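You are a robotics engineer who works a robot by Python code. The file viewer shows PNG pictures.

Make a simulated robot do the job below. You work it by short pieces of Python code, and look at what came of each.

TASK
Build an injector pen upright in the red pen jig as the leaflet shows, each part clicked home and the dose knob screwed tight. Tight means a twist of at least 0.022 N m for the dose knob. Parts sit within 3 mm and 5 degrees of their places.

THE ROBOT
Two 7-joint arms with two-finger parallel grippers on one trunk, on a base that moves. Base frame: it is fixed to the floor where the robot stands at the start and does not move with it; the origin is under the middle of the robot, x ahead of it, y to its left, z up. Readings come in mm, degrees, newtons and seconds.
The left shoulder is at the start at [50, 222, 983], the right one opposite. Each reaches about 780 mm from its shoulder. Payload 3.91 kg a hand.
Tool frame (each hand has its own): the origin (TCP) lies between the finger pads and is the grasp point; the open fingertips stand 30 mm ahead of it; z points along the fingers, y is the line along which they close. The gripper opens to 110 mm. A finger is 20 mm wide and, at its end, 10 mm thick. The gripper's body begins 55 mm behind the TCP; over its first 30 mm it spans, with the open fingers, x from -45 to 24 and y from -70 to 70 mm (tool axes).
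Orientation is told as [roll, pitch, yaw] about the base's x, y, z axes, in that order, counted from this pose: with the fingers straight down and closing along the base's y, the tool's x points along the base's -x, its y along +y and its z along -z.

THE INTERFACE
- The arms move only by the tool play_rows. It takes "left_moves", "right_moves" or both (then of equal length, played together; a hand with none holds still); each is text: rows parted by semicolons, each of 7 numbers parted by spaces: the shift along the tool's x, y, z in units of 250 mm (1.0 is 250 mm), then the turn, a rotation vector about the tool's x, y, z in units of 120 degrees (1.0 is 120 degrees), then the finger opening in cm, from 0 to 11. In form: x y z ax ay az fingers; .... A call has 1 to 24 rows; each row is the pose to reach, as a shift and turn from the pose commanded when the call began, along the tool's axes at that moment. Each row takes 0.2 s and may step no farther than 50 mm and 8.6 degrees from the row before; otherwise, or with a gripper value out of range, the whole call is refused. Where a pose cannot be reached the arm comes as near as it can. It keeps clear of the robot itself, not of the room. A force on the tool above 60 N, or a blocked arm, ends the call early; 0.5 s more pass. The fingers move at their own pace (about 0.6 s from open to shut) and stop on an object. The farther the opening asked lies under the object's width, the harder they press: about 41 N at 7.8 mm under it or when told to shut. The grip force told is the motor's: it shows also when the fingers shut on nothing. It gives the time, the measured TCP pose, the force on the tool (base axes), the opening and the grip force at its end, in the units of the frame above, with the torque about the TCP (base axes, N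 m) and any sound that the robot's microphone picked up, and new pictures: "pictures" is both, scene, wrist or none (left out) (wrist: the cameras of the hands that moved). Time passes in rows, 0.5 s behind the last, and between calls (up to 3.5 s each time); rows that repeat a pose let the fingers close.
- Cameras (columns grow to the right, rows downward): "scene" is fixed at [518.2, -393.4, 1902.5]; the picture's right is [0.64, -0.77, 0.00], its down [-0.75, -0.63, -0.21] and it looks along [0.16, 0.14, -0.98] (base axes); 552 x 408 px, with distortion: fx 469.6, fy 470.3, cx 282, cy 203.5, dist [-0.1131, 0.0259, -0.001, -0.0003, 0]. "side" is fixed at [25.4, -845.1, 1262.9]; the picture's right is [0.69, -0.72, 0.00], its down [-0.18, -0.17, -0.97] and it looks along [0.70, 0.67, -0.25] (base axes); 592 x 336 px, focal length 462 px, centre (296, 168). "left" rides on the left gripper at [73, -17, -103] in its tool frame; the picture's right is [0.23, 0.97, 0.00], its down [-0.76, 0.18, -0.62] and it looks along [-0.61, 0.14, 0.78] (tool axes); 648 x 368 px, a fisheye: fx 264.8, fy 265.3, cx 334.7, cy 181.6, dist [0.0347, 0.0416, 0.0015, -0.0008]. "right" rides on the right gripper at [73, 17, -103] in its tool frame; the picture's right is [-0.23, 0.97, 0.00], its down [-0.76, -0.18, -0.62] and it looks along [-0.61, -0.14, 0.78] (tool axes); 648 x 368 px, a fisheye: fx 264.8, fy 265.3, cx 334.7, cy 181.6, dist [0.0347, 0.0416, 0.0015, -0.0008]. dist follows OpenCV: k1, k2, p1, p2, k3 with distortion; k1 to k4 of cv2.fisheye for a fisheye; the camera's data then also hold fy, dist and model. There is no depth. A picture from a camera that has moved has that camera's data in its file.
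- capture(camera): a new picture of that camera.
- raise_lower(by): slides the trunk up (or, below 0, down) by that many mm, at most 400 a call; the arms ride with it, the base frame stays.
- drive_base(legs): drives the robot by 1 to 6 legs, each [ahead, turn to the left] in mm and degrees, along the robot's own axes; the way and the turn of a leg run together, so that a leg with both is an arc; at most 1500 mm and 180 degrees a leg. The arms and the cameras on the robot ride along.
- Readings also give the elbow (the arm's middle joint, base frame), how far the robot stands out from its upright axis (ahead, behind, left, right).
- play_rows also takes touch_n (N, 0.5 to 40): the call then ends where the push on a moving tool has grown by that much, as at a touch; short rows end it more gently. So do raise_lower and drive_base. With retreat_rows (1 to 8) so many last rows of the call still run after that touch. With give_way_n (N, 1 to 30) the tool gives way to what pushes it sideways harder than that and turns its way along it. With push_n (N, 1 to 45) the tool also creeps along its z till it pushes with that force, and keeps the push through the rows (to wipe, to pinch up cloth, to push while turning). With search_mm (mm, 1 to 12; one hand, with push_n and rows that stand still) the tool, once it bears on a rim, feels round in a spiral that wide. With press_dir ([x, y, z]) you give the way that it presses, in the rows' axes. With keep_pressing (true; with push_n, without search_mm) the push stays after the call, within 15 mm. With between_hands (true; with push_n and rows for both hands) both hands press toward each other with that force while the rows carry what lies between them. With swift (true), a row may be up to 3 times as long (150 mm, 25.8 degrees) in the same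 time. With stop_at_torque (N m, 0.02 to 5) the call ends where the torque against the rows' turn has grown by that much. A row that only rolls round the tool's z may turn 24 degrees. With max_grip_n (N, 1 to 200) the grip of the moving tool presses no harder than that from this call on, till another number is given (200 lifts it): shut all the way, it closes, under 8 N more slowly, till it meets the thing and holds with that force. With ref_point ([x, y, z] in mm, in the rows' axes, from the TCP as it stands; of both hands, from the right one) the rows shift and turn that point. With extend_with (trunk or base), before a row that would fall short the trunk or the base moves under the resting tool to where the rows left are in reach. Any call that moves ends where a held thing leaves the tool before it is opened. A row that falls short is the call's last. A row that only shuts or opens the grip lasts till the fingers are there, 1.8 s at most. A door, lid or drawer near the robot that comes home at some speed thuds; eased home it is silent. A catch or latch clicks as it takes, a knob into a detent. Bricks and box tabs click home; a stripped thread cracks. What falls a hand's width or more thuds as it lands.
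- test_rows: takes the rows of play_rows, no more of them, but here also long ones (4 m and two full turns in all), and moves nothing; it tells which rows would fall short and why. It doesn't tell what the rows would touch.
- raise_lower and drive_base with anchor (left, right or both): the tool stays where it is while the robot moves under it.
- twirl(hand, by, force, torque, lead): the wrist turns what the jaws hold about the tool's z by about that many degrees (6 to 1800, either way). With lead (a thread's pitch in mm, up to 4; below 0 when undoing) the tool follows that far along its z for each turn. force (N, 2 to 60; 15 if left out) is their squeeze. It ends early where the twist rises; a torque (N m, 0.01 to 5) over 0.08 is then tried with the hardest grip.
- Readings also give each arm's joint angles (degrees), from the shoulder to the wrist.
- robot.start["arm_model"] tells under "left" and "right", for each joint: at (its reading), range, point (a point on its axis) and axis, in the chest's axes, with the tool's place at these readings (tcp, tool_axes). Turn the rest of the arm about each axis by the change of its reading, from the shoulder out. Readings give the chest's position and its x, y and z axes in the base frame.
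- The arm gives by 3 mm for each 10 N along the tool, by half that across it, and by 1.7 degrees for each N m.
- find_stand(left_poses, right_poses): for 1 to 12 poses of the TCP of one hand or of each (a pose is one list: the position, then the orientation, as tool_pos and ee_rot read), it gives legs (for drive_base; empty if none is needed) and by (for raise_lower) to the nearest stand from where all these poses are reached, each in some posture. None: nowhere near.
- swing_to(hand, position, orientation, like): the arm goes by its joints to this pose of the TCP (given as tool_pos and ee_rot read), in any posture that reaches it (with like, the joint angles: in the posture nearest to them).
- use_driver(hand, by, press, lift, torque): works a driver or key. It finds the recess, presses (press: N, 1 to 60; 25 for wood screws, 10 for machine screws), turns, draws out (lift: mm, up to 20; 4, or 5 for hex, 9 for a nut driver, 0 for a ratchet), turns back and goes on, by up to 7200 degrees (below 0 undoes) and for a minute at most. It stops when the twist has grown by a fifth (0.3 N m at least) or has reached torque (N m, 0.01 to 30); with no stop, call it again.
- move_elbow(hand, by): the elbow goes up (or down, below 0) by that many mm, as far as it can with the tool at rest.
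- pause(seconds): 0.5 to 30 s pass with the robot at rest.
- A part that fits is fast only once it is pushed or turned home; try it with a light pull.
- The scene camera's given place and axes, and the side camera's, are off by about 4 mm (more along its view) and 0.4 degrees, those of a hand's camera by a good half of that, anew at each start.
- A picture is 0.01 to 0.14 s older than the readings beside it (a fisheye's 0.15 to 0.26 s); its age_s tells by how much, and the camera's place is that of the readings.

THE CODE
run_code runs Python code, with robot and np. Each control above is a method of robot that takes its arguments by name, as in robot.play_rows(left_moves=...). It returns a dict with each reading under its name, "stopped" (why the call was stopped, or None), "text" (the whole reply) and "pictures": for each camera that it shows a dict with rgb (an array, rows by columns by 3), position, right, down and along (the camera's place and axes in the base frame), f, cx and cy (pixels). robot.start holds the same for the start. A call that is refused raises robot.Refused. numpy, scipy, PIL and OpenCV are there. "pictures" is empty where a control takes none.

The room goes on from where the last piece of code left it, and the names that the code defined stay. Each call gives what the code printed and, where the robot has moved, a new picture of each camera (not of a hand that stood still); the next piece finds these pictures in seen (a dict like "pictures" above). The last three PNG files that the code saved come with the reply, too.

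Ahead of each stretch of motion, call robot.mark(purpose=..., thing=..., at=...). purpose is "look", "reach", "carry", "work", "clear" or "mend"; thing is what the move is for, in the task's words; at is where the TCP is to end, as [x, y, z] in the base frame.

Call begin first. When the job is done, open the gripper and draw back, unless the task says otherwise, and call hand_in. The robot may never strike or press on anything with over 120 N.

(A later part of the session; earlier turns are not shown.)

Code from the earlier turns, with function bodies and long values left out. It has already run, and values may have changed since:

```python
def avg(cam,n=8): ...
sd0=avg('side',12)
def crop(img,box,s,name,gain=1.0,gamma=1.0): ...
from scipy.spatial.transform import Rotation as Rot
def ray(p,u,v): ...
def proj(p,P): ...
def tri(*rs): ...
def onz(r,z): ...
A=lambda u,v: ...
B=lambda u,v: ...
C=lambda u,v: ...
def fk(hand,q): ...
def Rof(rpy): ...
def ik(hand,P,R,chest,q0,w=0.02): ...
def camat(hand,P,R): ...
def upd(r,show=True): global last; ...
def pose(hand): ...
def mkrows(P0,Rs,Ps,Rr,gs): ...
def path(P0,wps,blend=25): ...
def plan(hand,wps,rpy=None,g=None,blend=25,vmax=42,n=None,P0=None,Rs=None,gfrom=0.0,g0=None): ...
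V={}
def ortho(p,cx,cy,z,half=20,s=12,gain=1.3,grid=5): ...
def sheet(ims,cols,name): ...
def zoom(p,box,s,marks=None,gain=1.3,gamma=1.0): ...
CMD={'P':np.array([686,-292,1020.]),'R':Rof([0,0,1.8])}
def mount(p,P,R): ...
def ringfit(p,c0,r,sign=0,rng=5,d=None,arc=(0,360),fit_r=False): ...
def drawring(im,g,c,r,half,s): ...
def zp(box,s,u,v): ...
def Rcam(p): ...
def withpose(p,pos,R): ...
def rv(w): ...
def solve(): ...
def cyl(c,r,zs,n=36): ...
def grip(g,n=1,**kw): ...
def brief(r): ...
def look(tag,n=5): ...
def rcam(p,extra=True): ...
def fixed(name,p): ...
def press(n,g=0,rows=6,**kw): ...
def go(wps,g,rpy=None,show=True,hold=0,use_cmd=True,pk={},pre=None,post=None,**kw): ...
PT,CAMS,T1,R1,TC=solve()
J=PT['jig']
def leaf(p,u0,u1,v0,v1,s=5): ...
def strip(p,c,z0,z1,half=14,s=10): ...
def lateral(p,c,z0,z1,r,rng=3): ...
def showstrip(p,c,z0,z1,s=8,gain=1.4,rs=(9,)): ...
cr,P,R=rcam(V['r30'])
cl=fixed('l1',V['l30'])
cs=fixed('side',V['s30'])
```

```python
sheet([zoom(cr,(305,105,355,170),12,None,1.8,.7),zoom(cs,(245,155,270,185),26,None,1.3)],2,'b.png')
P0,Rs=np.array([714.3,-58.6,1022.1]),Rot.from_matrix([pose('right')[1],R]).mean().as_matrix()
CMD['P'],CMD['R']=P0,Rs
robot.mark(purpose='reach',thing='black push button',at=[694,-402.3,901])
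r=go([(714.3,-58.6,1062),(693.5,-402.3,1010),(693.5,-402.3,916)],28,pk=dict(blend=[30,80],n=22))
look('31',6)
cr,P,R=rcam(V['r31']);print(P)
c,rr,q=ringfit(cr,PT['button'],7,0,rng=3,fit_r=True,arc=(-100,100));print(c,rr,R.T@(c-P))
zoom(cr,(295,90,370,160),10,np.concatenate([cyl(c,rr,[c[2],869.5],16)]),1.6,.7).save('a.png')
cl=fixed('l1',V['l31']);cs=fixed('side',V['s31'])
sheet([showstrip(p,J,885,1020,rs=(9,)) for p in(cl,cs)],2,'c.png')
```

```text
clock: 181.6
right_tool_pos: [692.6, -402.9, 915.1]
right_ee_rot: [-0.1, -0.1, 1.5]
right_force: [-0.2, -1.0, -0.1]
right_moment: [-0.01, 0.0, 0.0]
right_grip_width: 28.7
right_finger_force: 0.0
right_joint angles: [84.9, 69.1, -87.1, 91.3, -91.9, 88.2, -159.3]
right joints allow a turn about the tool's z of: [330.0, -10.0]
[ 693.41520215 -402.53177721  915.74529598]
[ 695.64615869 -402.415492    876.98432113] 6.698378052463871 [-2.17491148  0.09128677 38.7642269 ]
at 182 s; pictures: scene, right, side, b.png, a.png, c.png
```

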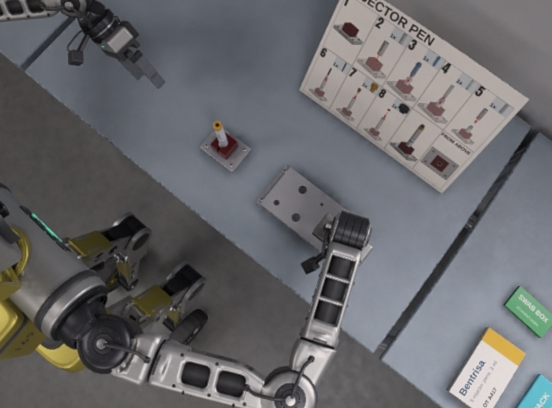

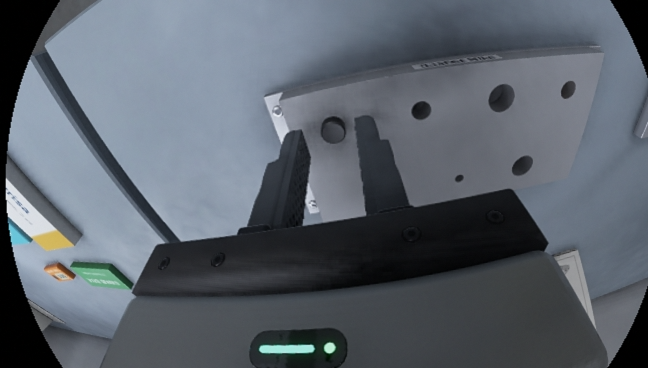

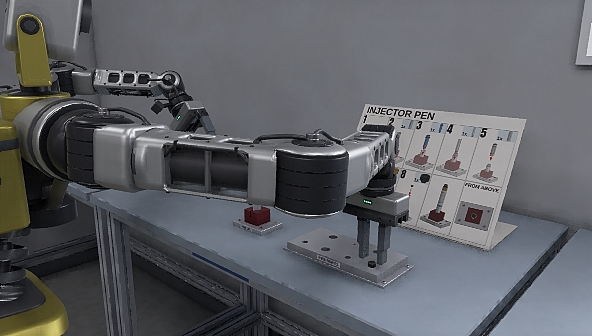

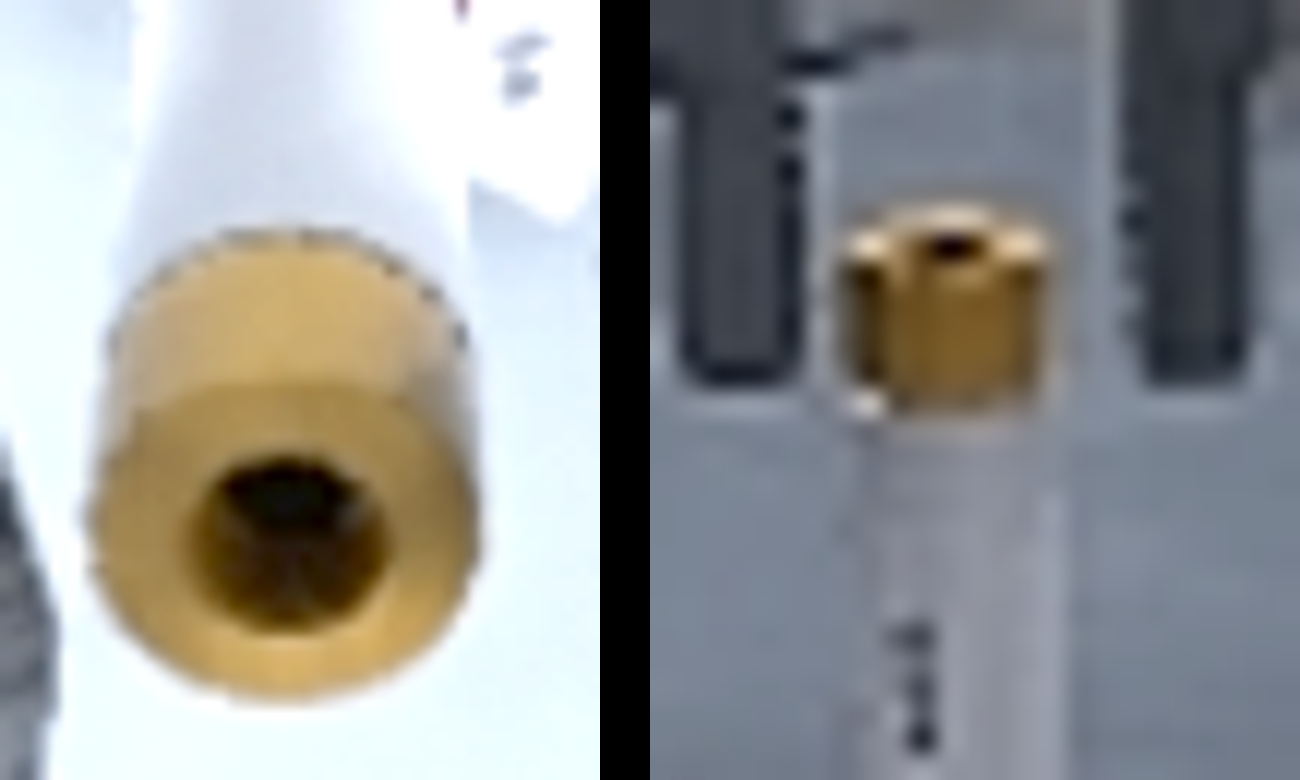

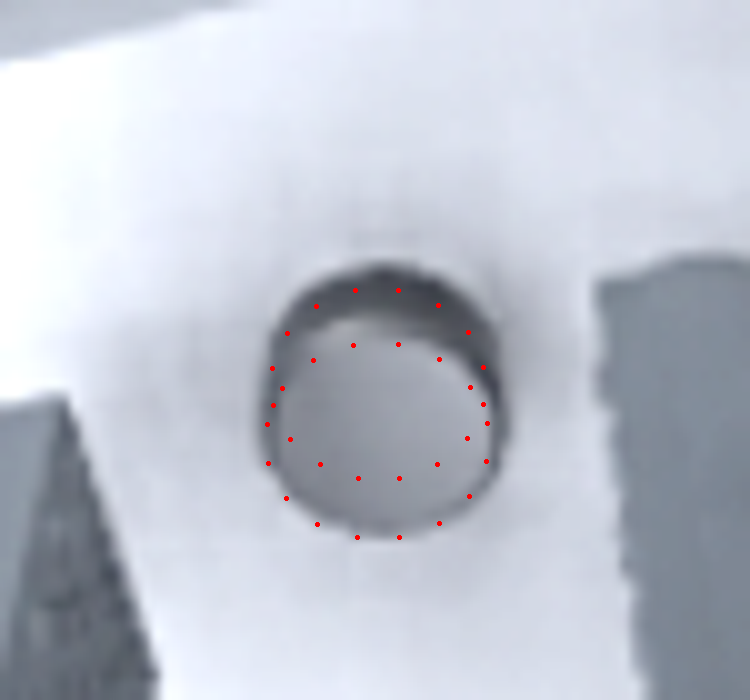

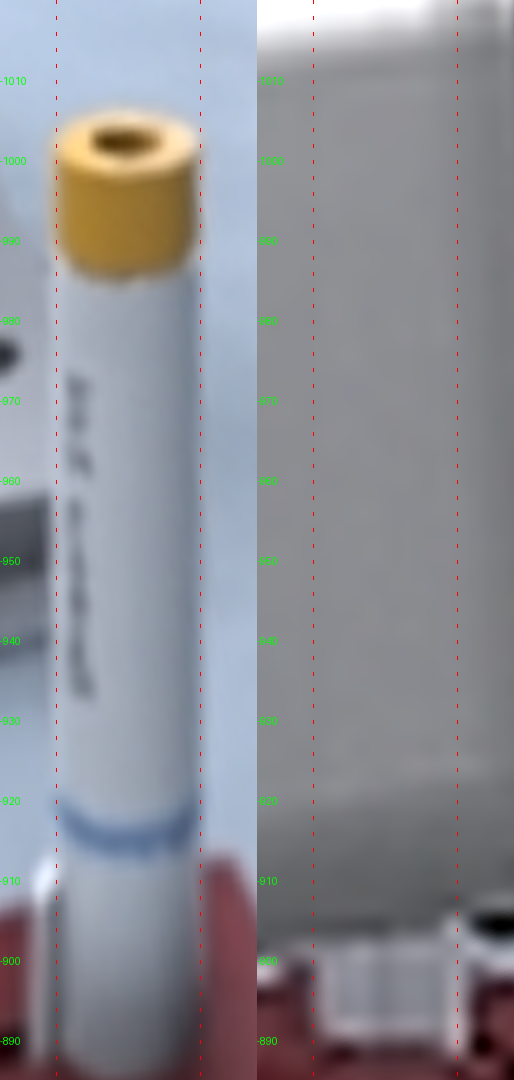

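```python
CMD['P']=np.array([692.6,-402.6,915.4])
r=go([(693.9,-402.5,901.5)],22,pk=dict(n=3),post=0,max_grip_n=30)
V['r32']=avg('right',4);cr,P,R=rcam(V['r32'])
if 11<r['right_grip_width']<16 and not r['stopped']:
    robot.mark(purpose='carry',thing='black push button onto the dose knob',at=[713.5,-58.5,1035])
    r=go([(693.9,-402.5,1062),(712.8,-58.5,1062),(712.8,-58.5,1047)],0,pk=dict(blend=[130,30],vmax=40))
    look('33',8)
    cr,P,R=rcam(V['r33']);print(P)
    cl=fixed('l1',V['l33']);cs=fixed('side',V['s33'])
    sheet([showstrip(p,J,970,1045,rs=(9,4.5)) for p in(cr,cl,cs)],3,'a.png')
    sheet([zoom(cr,(305,85,360,165),10,None,1.8,.6),zoom(cl,(140,50,205,100),12,None,1.3)],2,'b.png')
```

```text
clock: 182.9
right_tool_pos: [692.8, -401.5, 902.3]
right_ee_rot: [0.0, -0.1, 1.5]
right_force: [-0.3, -0.4, 0.8]
right_moment: [0.01, -0.01, 0.01]
right_grip_width: 13.5
right_finger_force: 20.6
right_joint angles: [83.4, 68.7, -87.5, 90.9, -92.5, 86.3, -159.2]
right joints allow a turn about the tool's z of: [330.0, -10.0]
clock: 186.4
right_tool_pos: [714.1, -57.3, 1046.3]
right_ee_rot: [0.1, -0.1, 1.4]
right_force: [-0.1, -0.1, -0.2]
right_moment: [-0.02, 0.01, 0.01]
right_grip_width: 13.4
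right_finger_force: 25.2
right_joint angles: [101.5, 20.0, -84.8, 82.9, -80.3, 100.3, -117.1]
right joints allow a turn about the tool's z of: [310.0, -50.0]
[ 715.18092187  -58.09956961 1046.75179513]
at 186 s; pictures: scene, right, side, a.png, b.png
```

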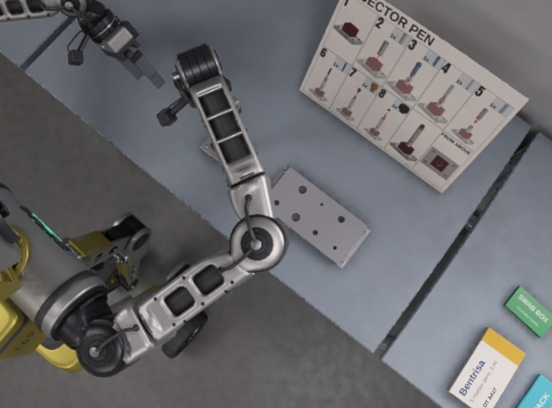

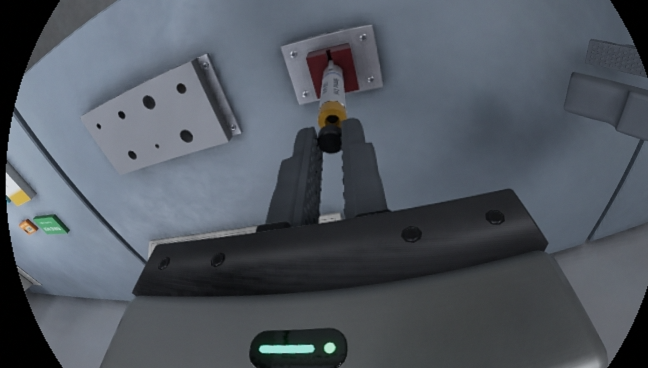

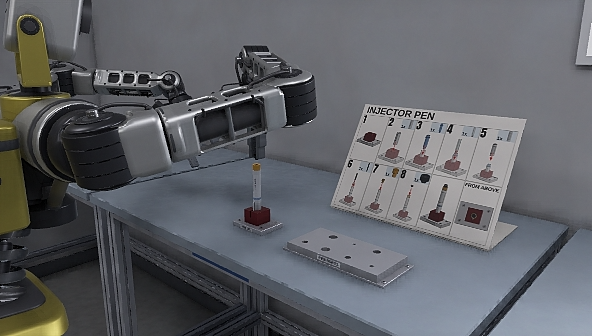

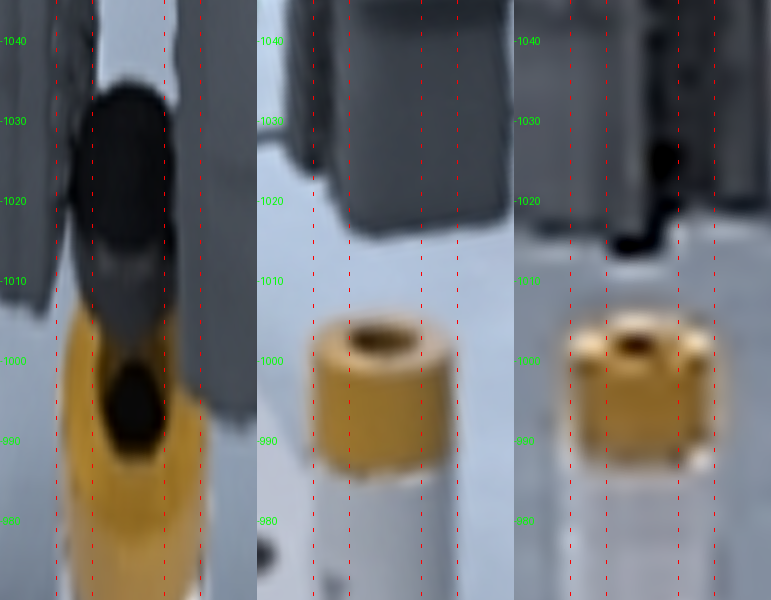

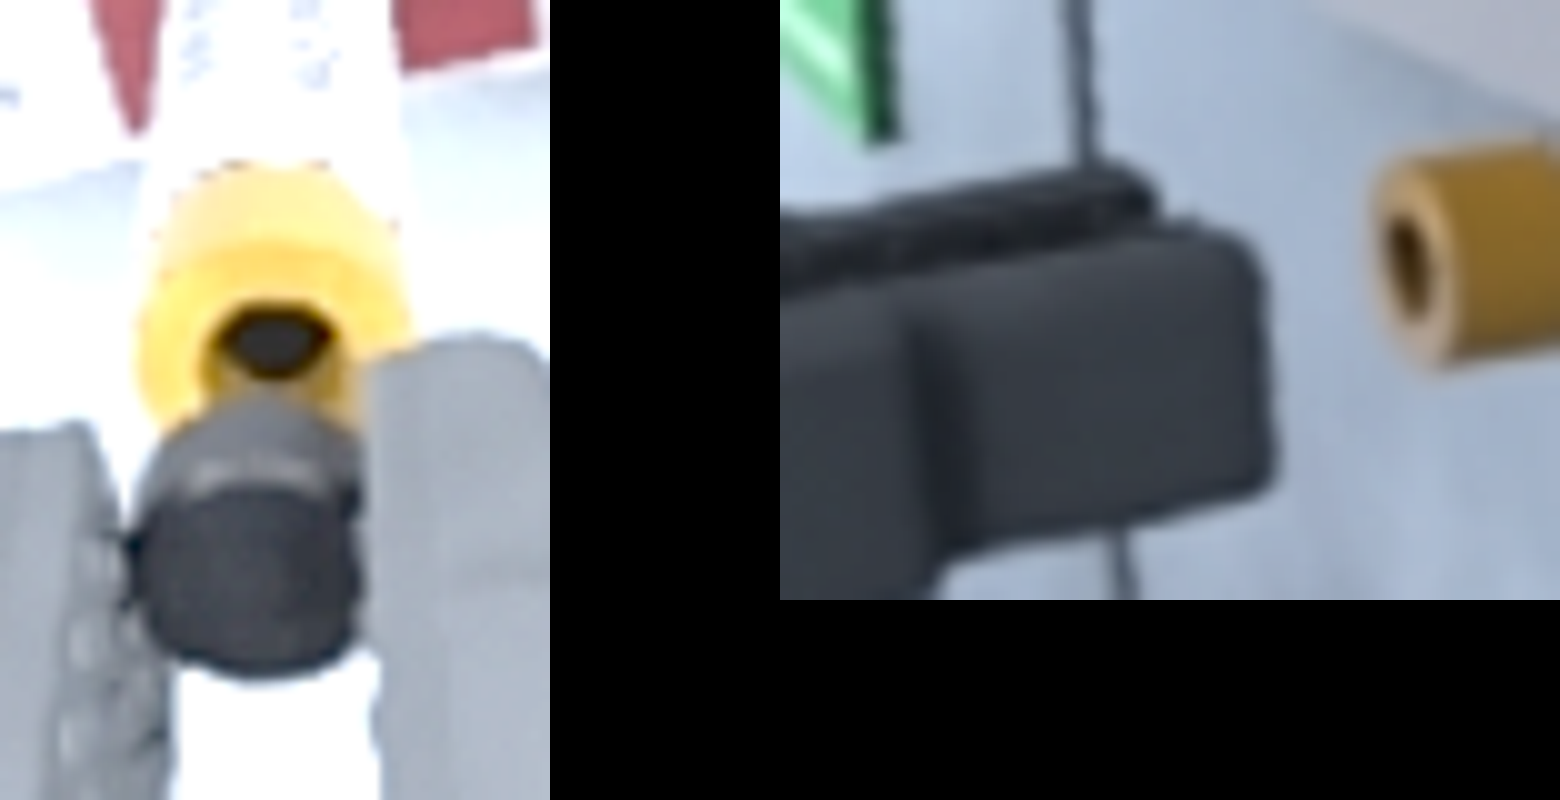

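```python
kc,rr,q=ringfit(cr,(714,-57.5,1002.7),4.6,1,rng=2,arc=(90,270));print('knob bore',kc.round(2),rr, 'TCP',P.round(2))
kc2,rr,q=ringfit(cr,(714,-57.5,1002.7),9.1,0,rng=1.5,arc=(100,260));print('knob outer',kc2.round(2))
for z in(1021.5,1023,1024.5,1026):
    c,rr,q=ringfit(cr,(714,-58,z),7.0,1,rng=3,arc=(-100,50));print(z,c.round(2),round(q,2),(R.T@(c-P)).round(1))
look('33',16);cs=fixed('side',V['s33']);cl=fixed('l1',V['l33']);cr,P,R=rcam(V['r33'])
sheet([zoom(cs,(246,146,268,172),30,None,2.2,.7),zoom(cl,(160,58,195,92),22,None,2.2,.8)],2,'a.png')
mk=np.concatenate([cyl(kc,4.6,[1002.7],16),cyl((714.2,-58.2),7,[1024.5,1017.5],20),cyl((714.2,-58.2),4.2,[1014],12)])
zoom(cr,(312,105,350,160),18,mk,2.2,.7).save('b.png')
```

```text
knob bore [ 711.75  -56.9  1002.7 ] 4.6 TCP [ 715.18  -58.1  1046.75]
knob outer [ 712.31  -56.8  1002.7 ]
1021.5 [ 715.41  -58.47 1021.5 ] 7.09 [-0.2 -0.4 25.3]
1023 [ 714.46  -58.24 1023.  ] 7.11 [ 0.8 -0.2 23.8]
1024.5 [ 713.51  -58.09 1024.5 ] 7.13 [ 1.7  0.  22.2]
1026 [ 712.57  -57.86 1026.  ] 7.15 [ 2.6  0.3 20.7]
at 186 s; pictures: a.png, b.png
```

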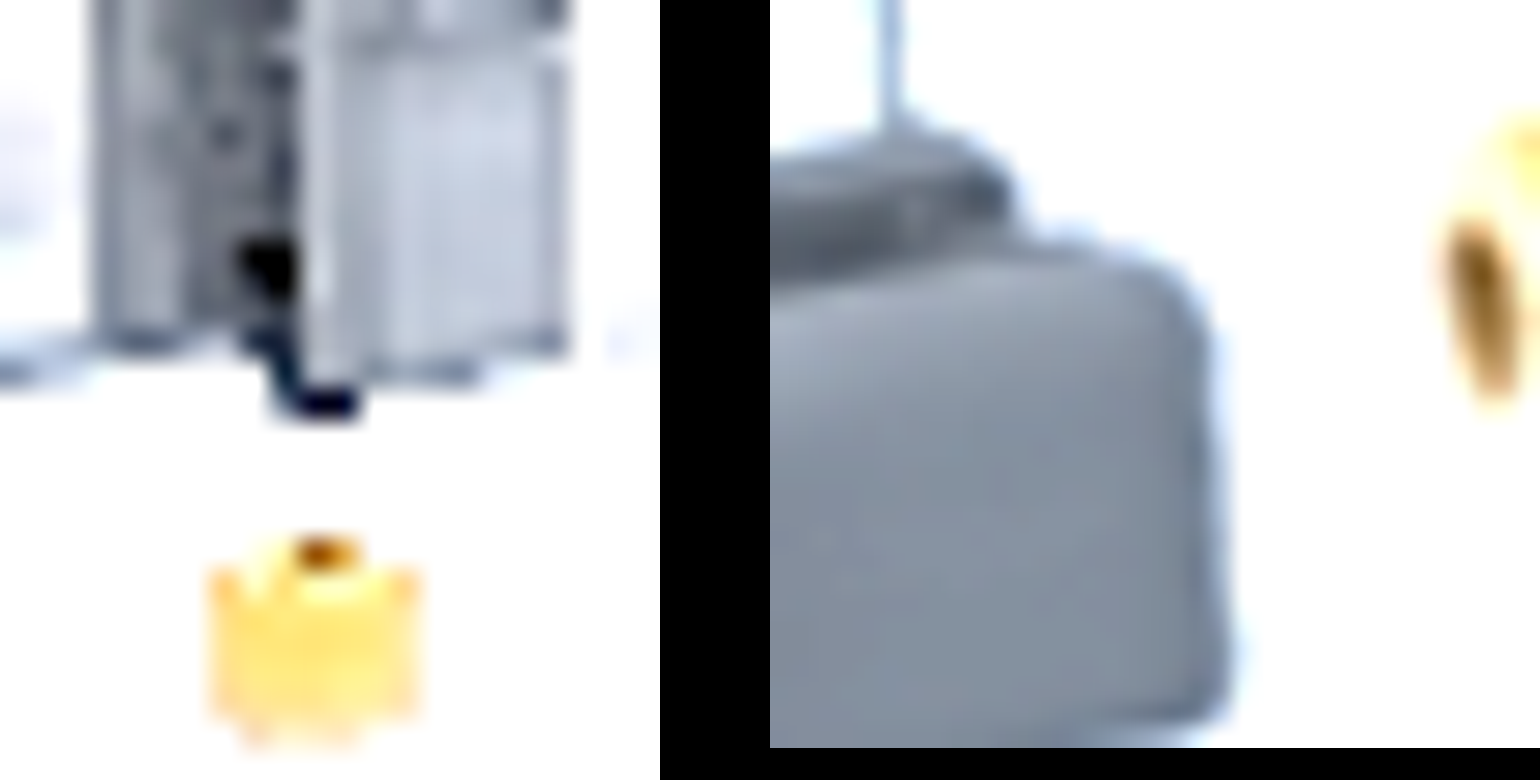

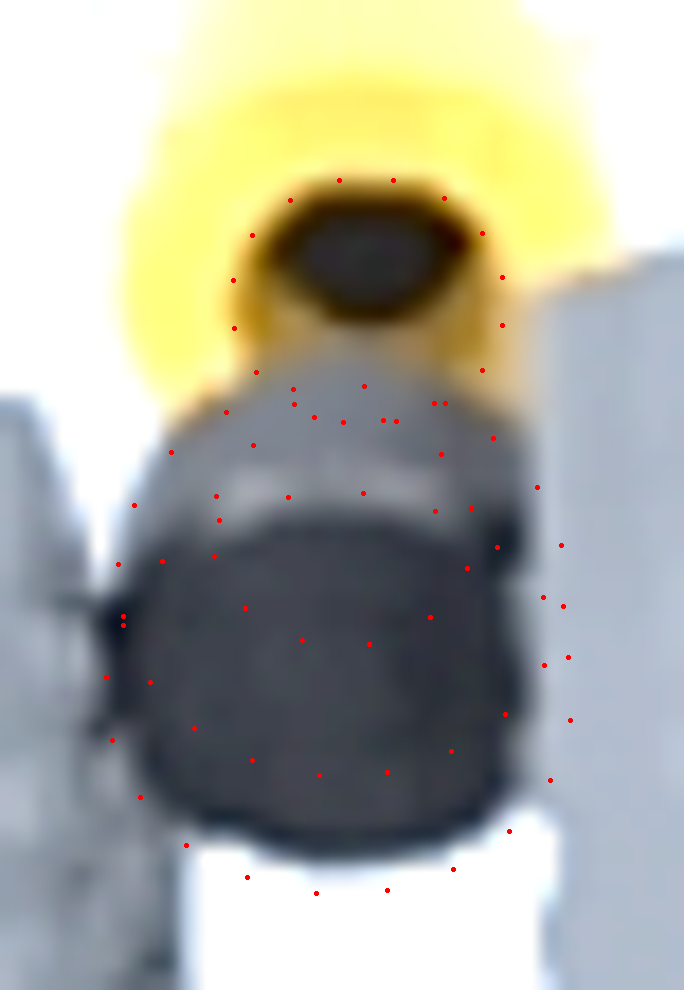

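```python
robot.mark(purpose='work',thing='press the black push button home in the dose knob',at=[713.2,-57.7,1030])
r=go([(713.15,-57.7,1043),(713.15,-57.7,1023)],0,pk=dict(n=13,blend=2),touch_n=11)
look('34',8)
cr,P,R=rcam(V['r34']);print(P)
cl=fixed('l1',V['l34']);cs=fixed('side',V['s34'])
sheet([showstrip(p,J,970,1035,rs=(9,7)) for p in(cr,cl,cs)],3,'a.png')
```

```text
clock: 189.3
right_tool_pos: [713.3, -57.2, 1032.4]
right_ee_rot: [0.0, -0.1, 1.5]
right_force: [0.8, -0.6, 3.8]
right_moment: [-0.02, 0.01, 0.02]
right_grip_width: 13.4
right_finger_force: 25.0
right_joint angles: [100.0, 20.1, -85.4, 83.9, -81.5, 98.9, -116.6]
right joints allow a turn about the tool's z of: [310.0, -50.0]
stopped in row 12 (right hand): the force on the tool changed by as much as was asked; the commanded pose now lies on the row's line, as far along as the tool got
[ 714.00058777  -56.48698909 1032.5362184 ]
at 189 s; pictures: scene, right, side, a.png
```

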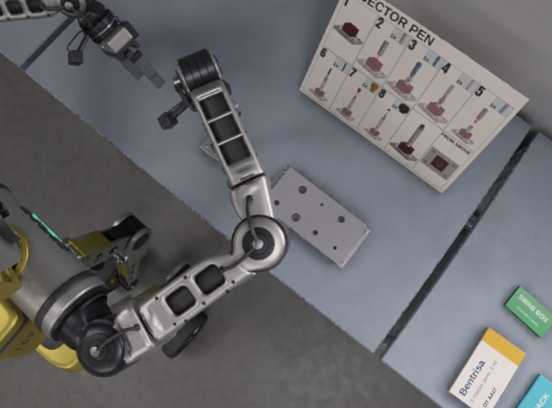

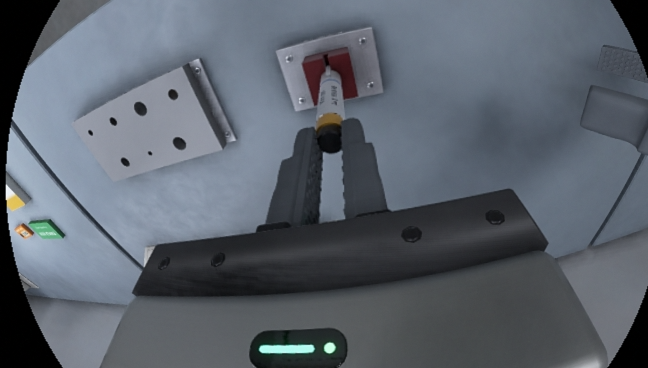

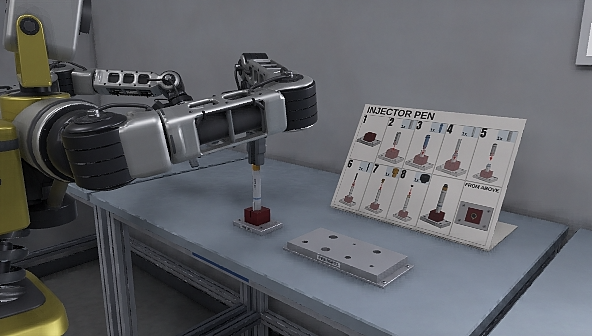

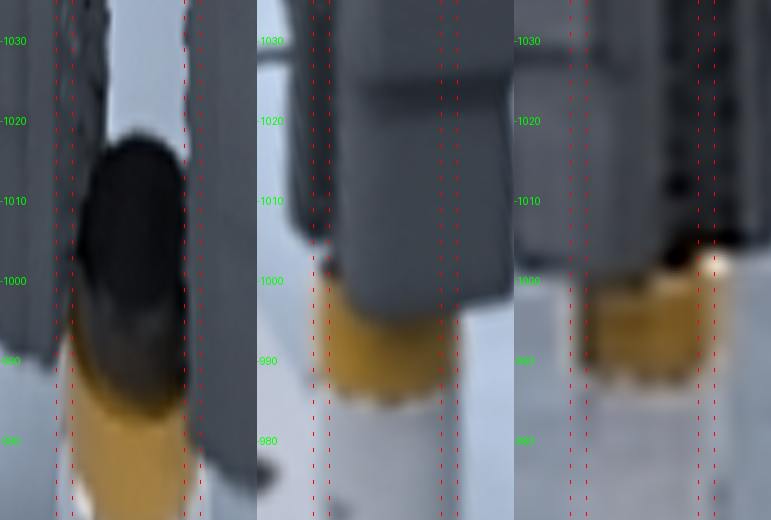

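```python
CMD['P'][2]=1031.2
r=go([(713.15,-57.7,1049)],22,pk=dict(n=3),pre=22,post=0,max_grip_n=15)
look('35',8)
cr,P,R=rcam(V['r35']);print(P)
cl=fixed('l1',V['l35']);cs=fixed('side',V['s35'])
sheet([showstrip(p,J,970,1035,rs=(9,7)) for p in(cr,cl,cs)],3,'a.png')
```

```text
clock: 192.0
right_tool_pos: [713.8, -56.8, 1051.4]
right_ee_rot: [0.0, 0.0, 1.5]
right_force: [0.0, -0.5, 0.1]
right_moment: [0.01, -0.01, -0.02]
right_grip_width: 0.2
right_finger_force: 32.0
right_joint angles: [101.6, 19.7, -84.4, 82.6, -80.3, 100.7, -117.0]
right joints allow a turn about the tool's z of: [310.0, -50.0]
heard: snap
[ 714.60744523  -56.57801111 1050.59658742]
at 192 s; pictures: scene, right, side, a.png
```

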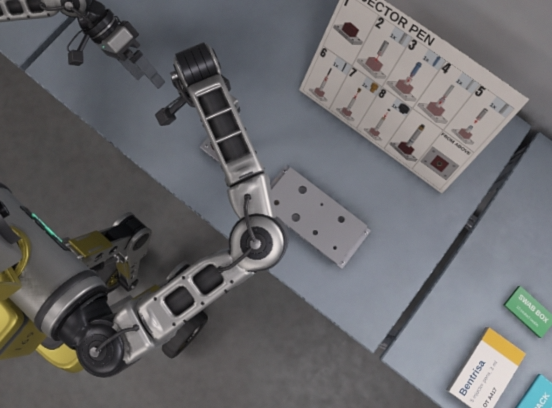

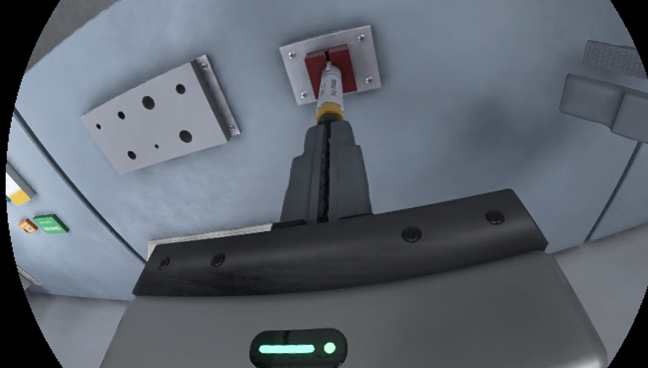

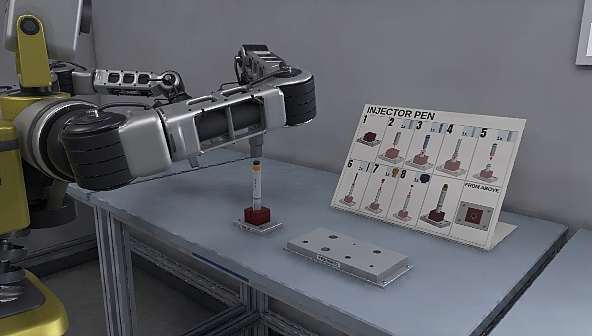

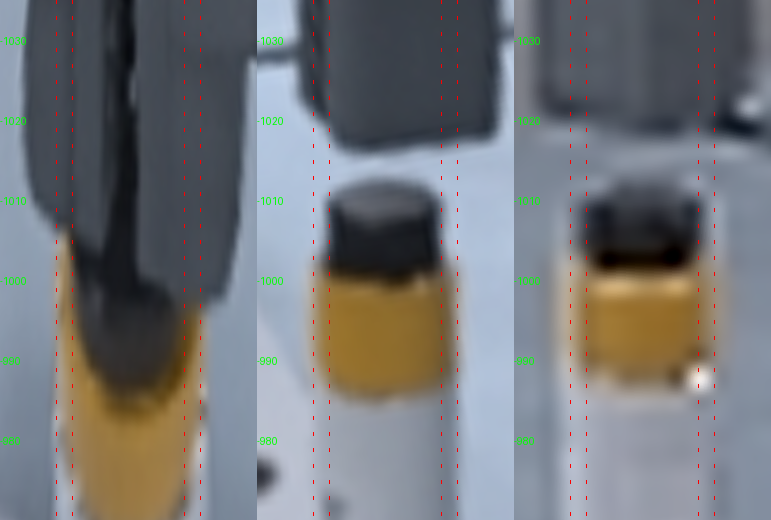

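```python
CMD['P'][2]=1050.8
robot.mark(purpose='clear',thing='finished injector pen',at=[665,-150,1120])
r=go([(713.15,-57.7,1080),(665,-150,1120)],80,pk=dict(blend=25,vmax=34),max_grip_n=200)
look('36',10)
cr,P,R=rcam(V['r36']);cl=fixed('l1',V['l36']);cs=fixed('side',V['s36'])
sheet([showstrip(p,J,880,1020,rs=(9,)) for p in(cr,cl,cs)],3,'a.png')
for nm,p in(('right',cr),('left',cl),('side',cs)):
    print(nm,[ (lab,round(lateral(p,J,z0,z1,r_,2.5)[0],1)) for lab,z0,z1,r_ in(('cap',897,915,9),('body low',928,950,9),('body top',960,982,9),('knob',991,1000,9))])
sheet([zoom(V['s36'],(220,145,300,245),8,None,1.3),zoom(sd0,(410,175,465,240),12,None,1.2)],2,'b.png')
```

```text
clock: 193.7
right_tool_pos: [666.0, -149.4, 1119.7]
right_ee_rot: [0.0, -0.1, 1.6]
right_force: [0.7, -0.3, 0.5]
right_moment: [0.03, -0.04, -0.01]
right_grip_width: 80.1
right_finger_force: 0.1
right_joint angles: [115.5, 37.1, -88.7, 95.9, -67.7, 104.0, -119.7]
right joints allow a turn about the tool's z of: [310.0, -50.0]
right [('cap', np.float64(0.6)), ('body low', np.float64(-0.8)), ('body top', np.float64(0.7)), ('knob', np.float64(-0.2))]
left [('cap', np.float64(-0.2)), ('body low', np.float64(-0.1)), ('body top', np.float64(0.6)), ('knob', np.float64(-0.1))]
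side [('cap', np.float64(0.7)), ('body low', np.float64(-0.2)), ('body top', np.float64(-0.9)), ('knob', np.float64(0.4))]
at 194 s; pictures: scene, right, side, a.png, b.png
```

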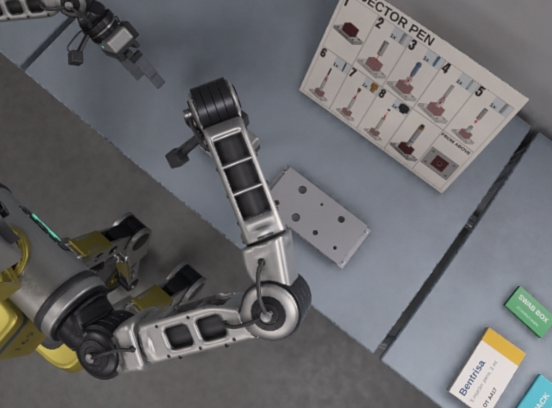

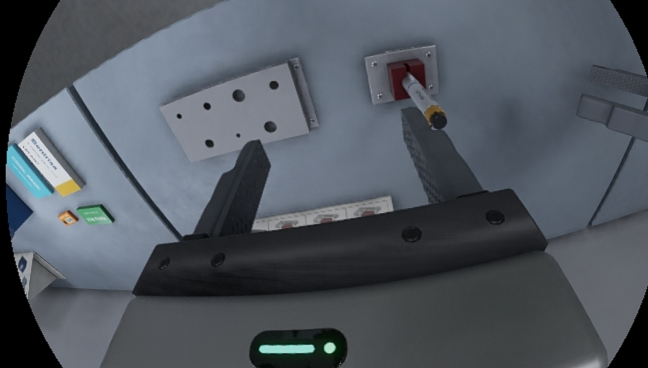

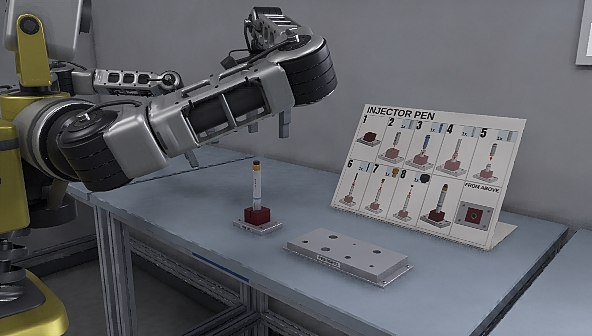

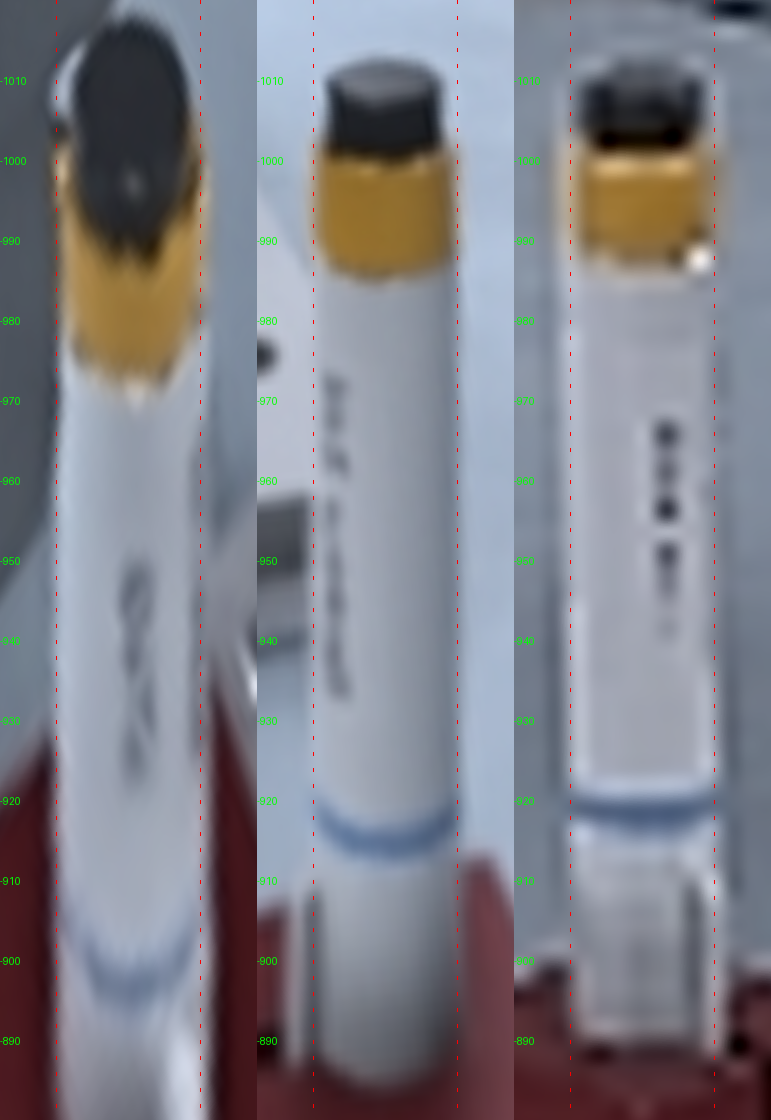

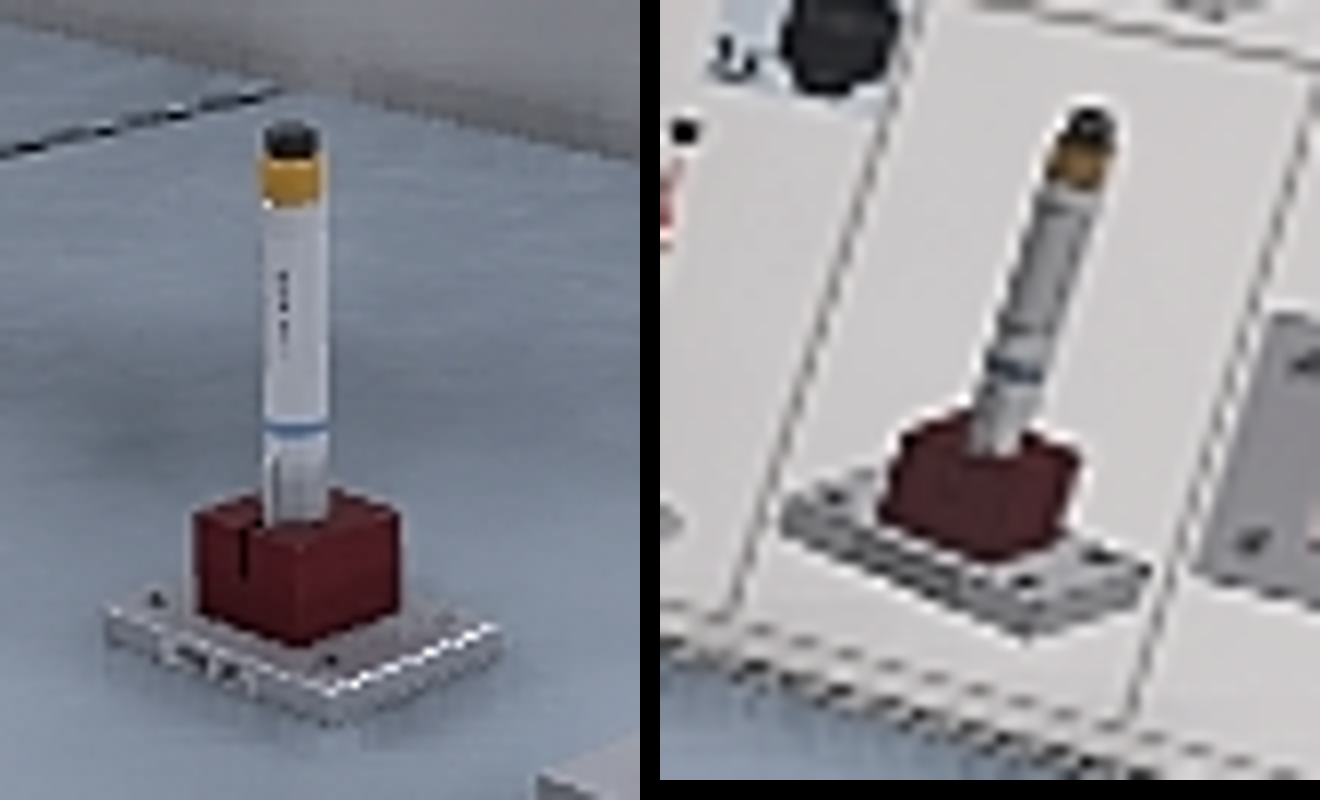

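Request:
hand_in()

```text
Handed in.
```

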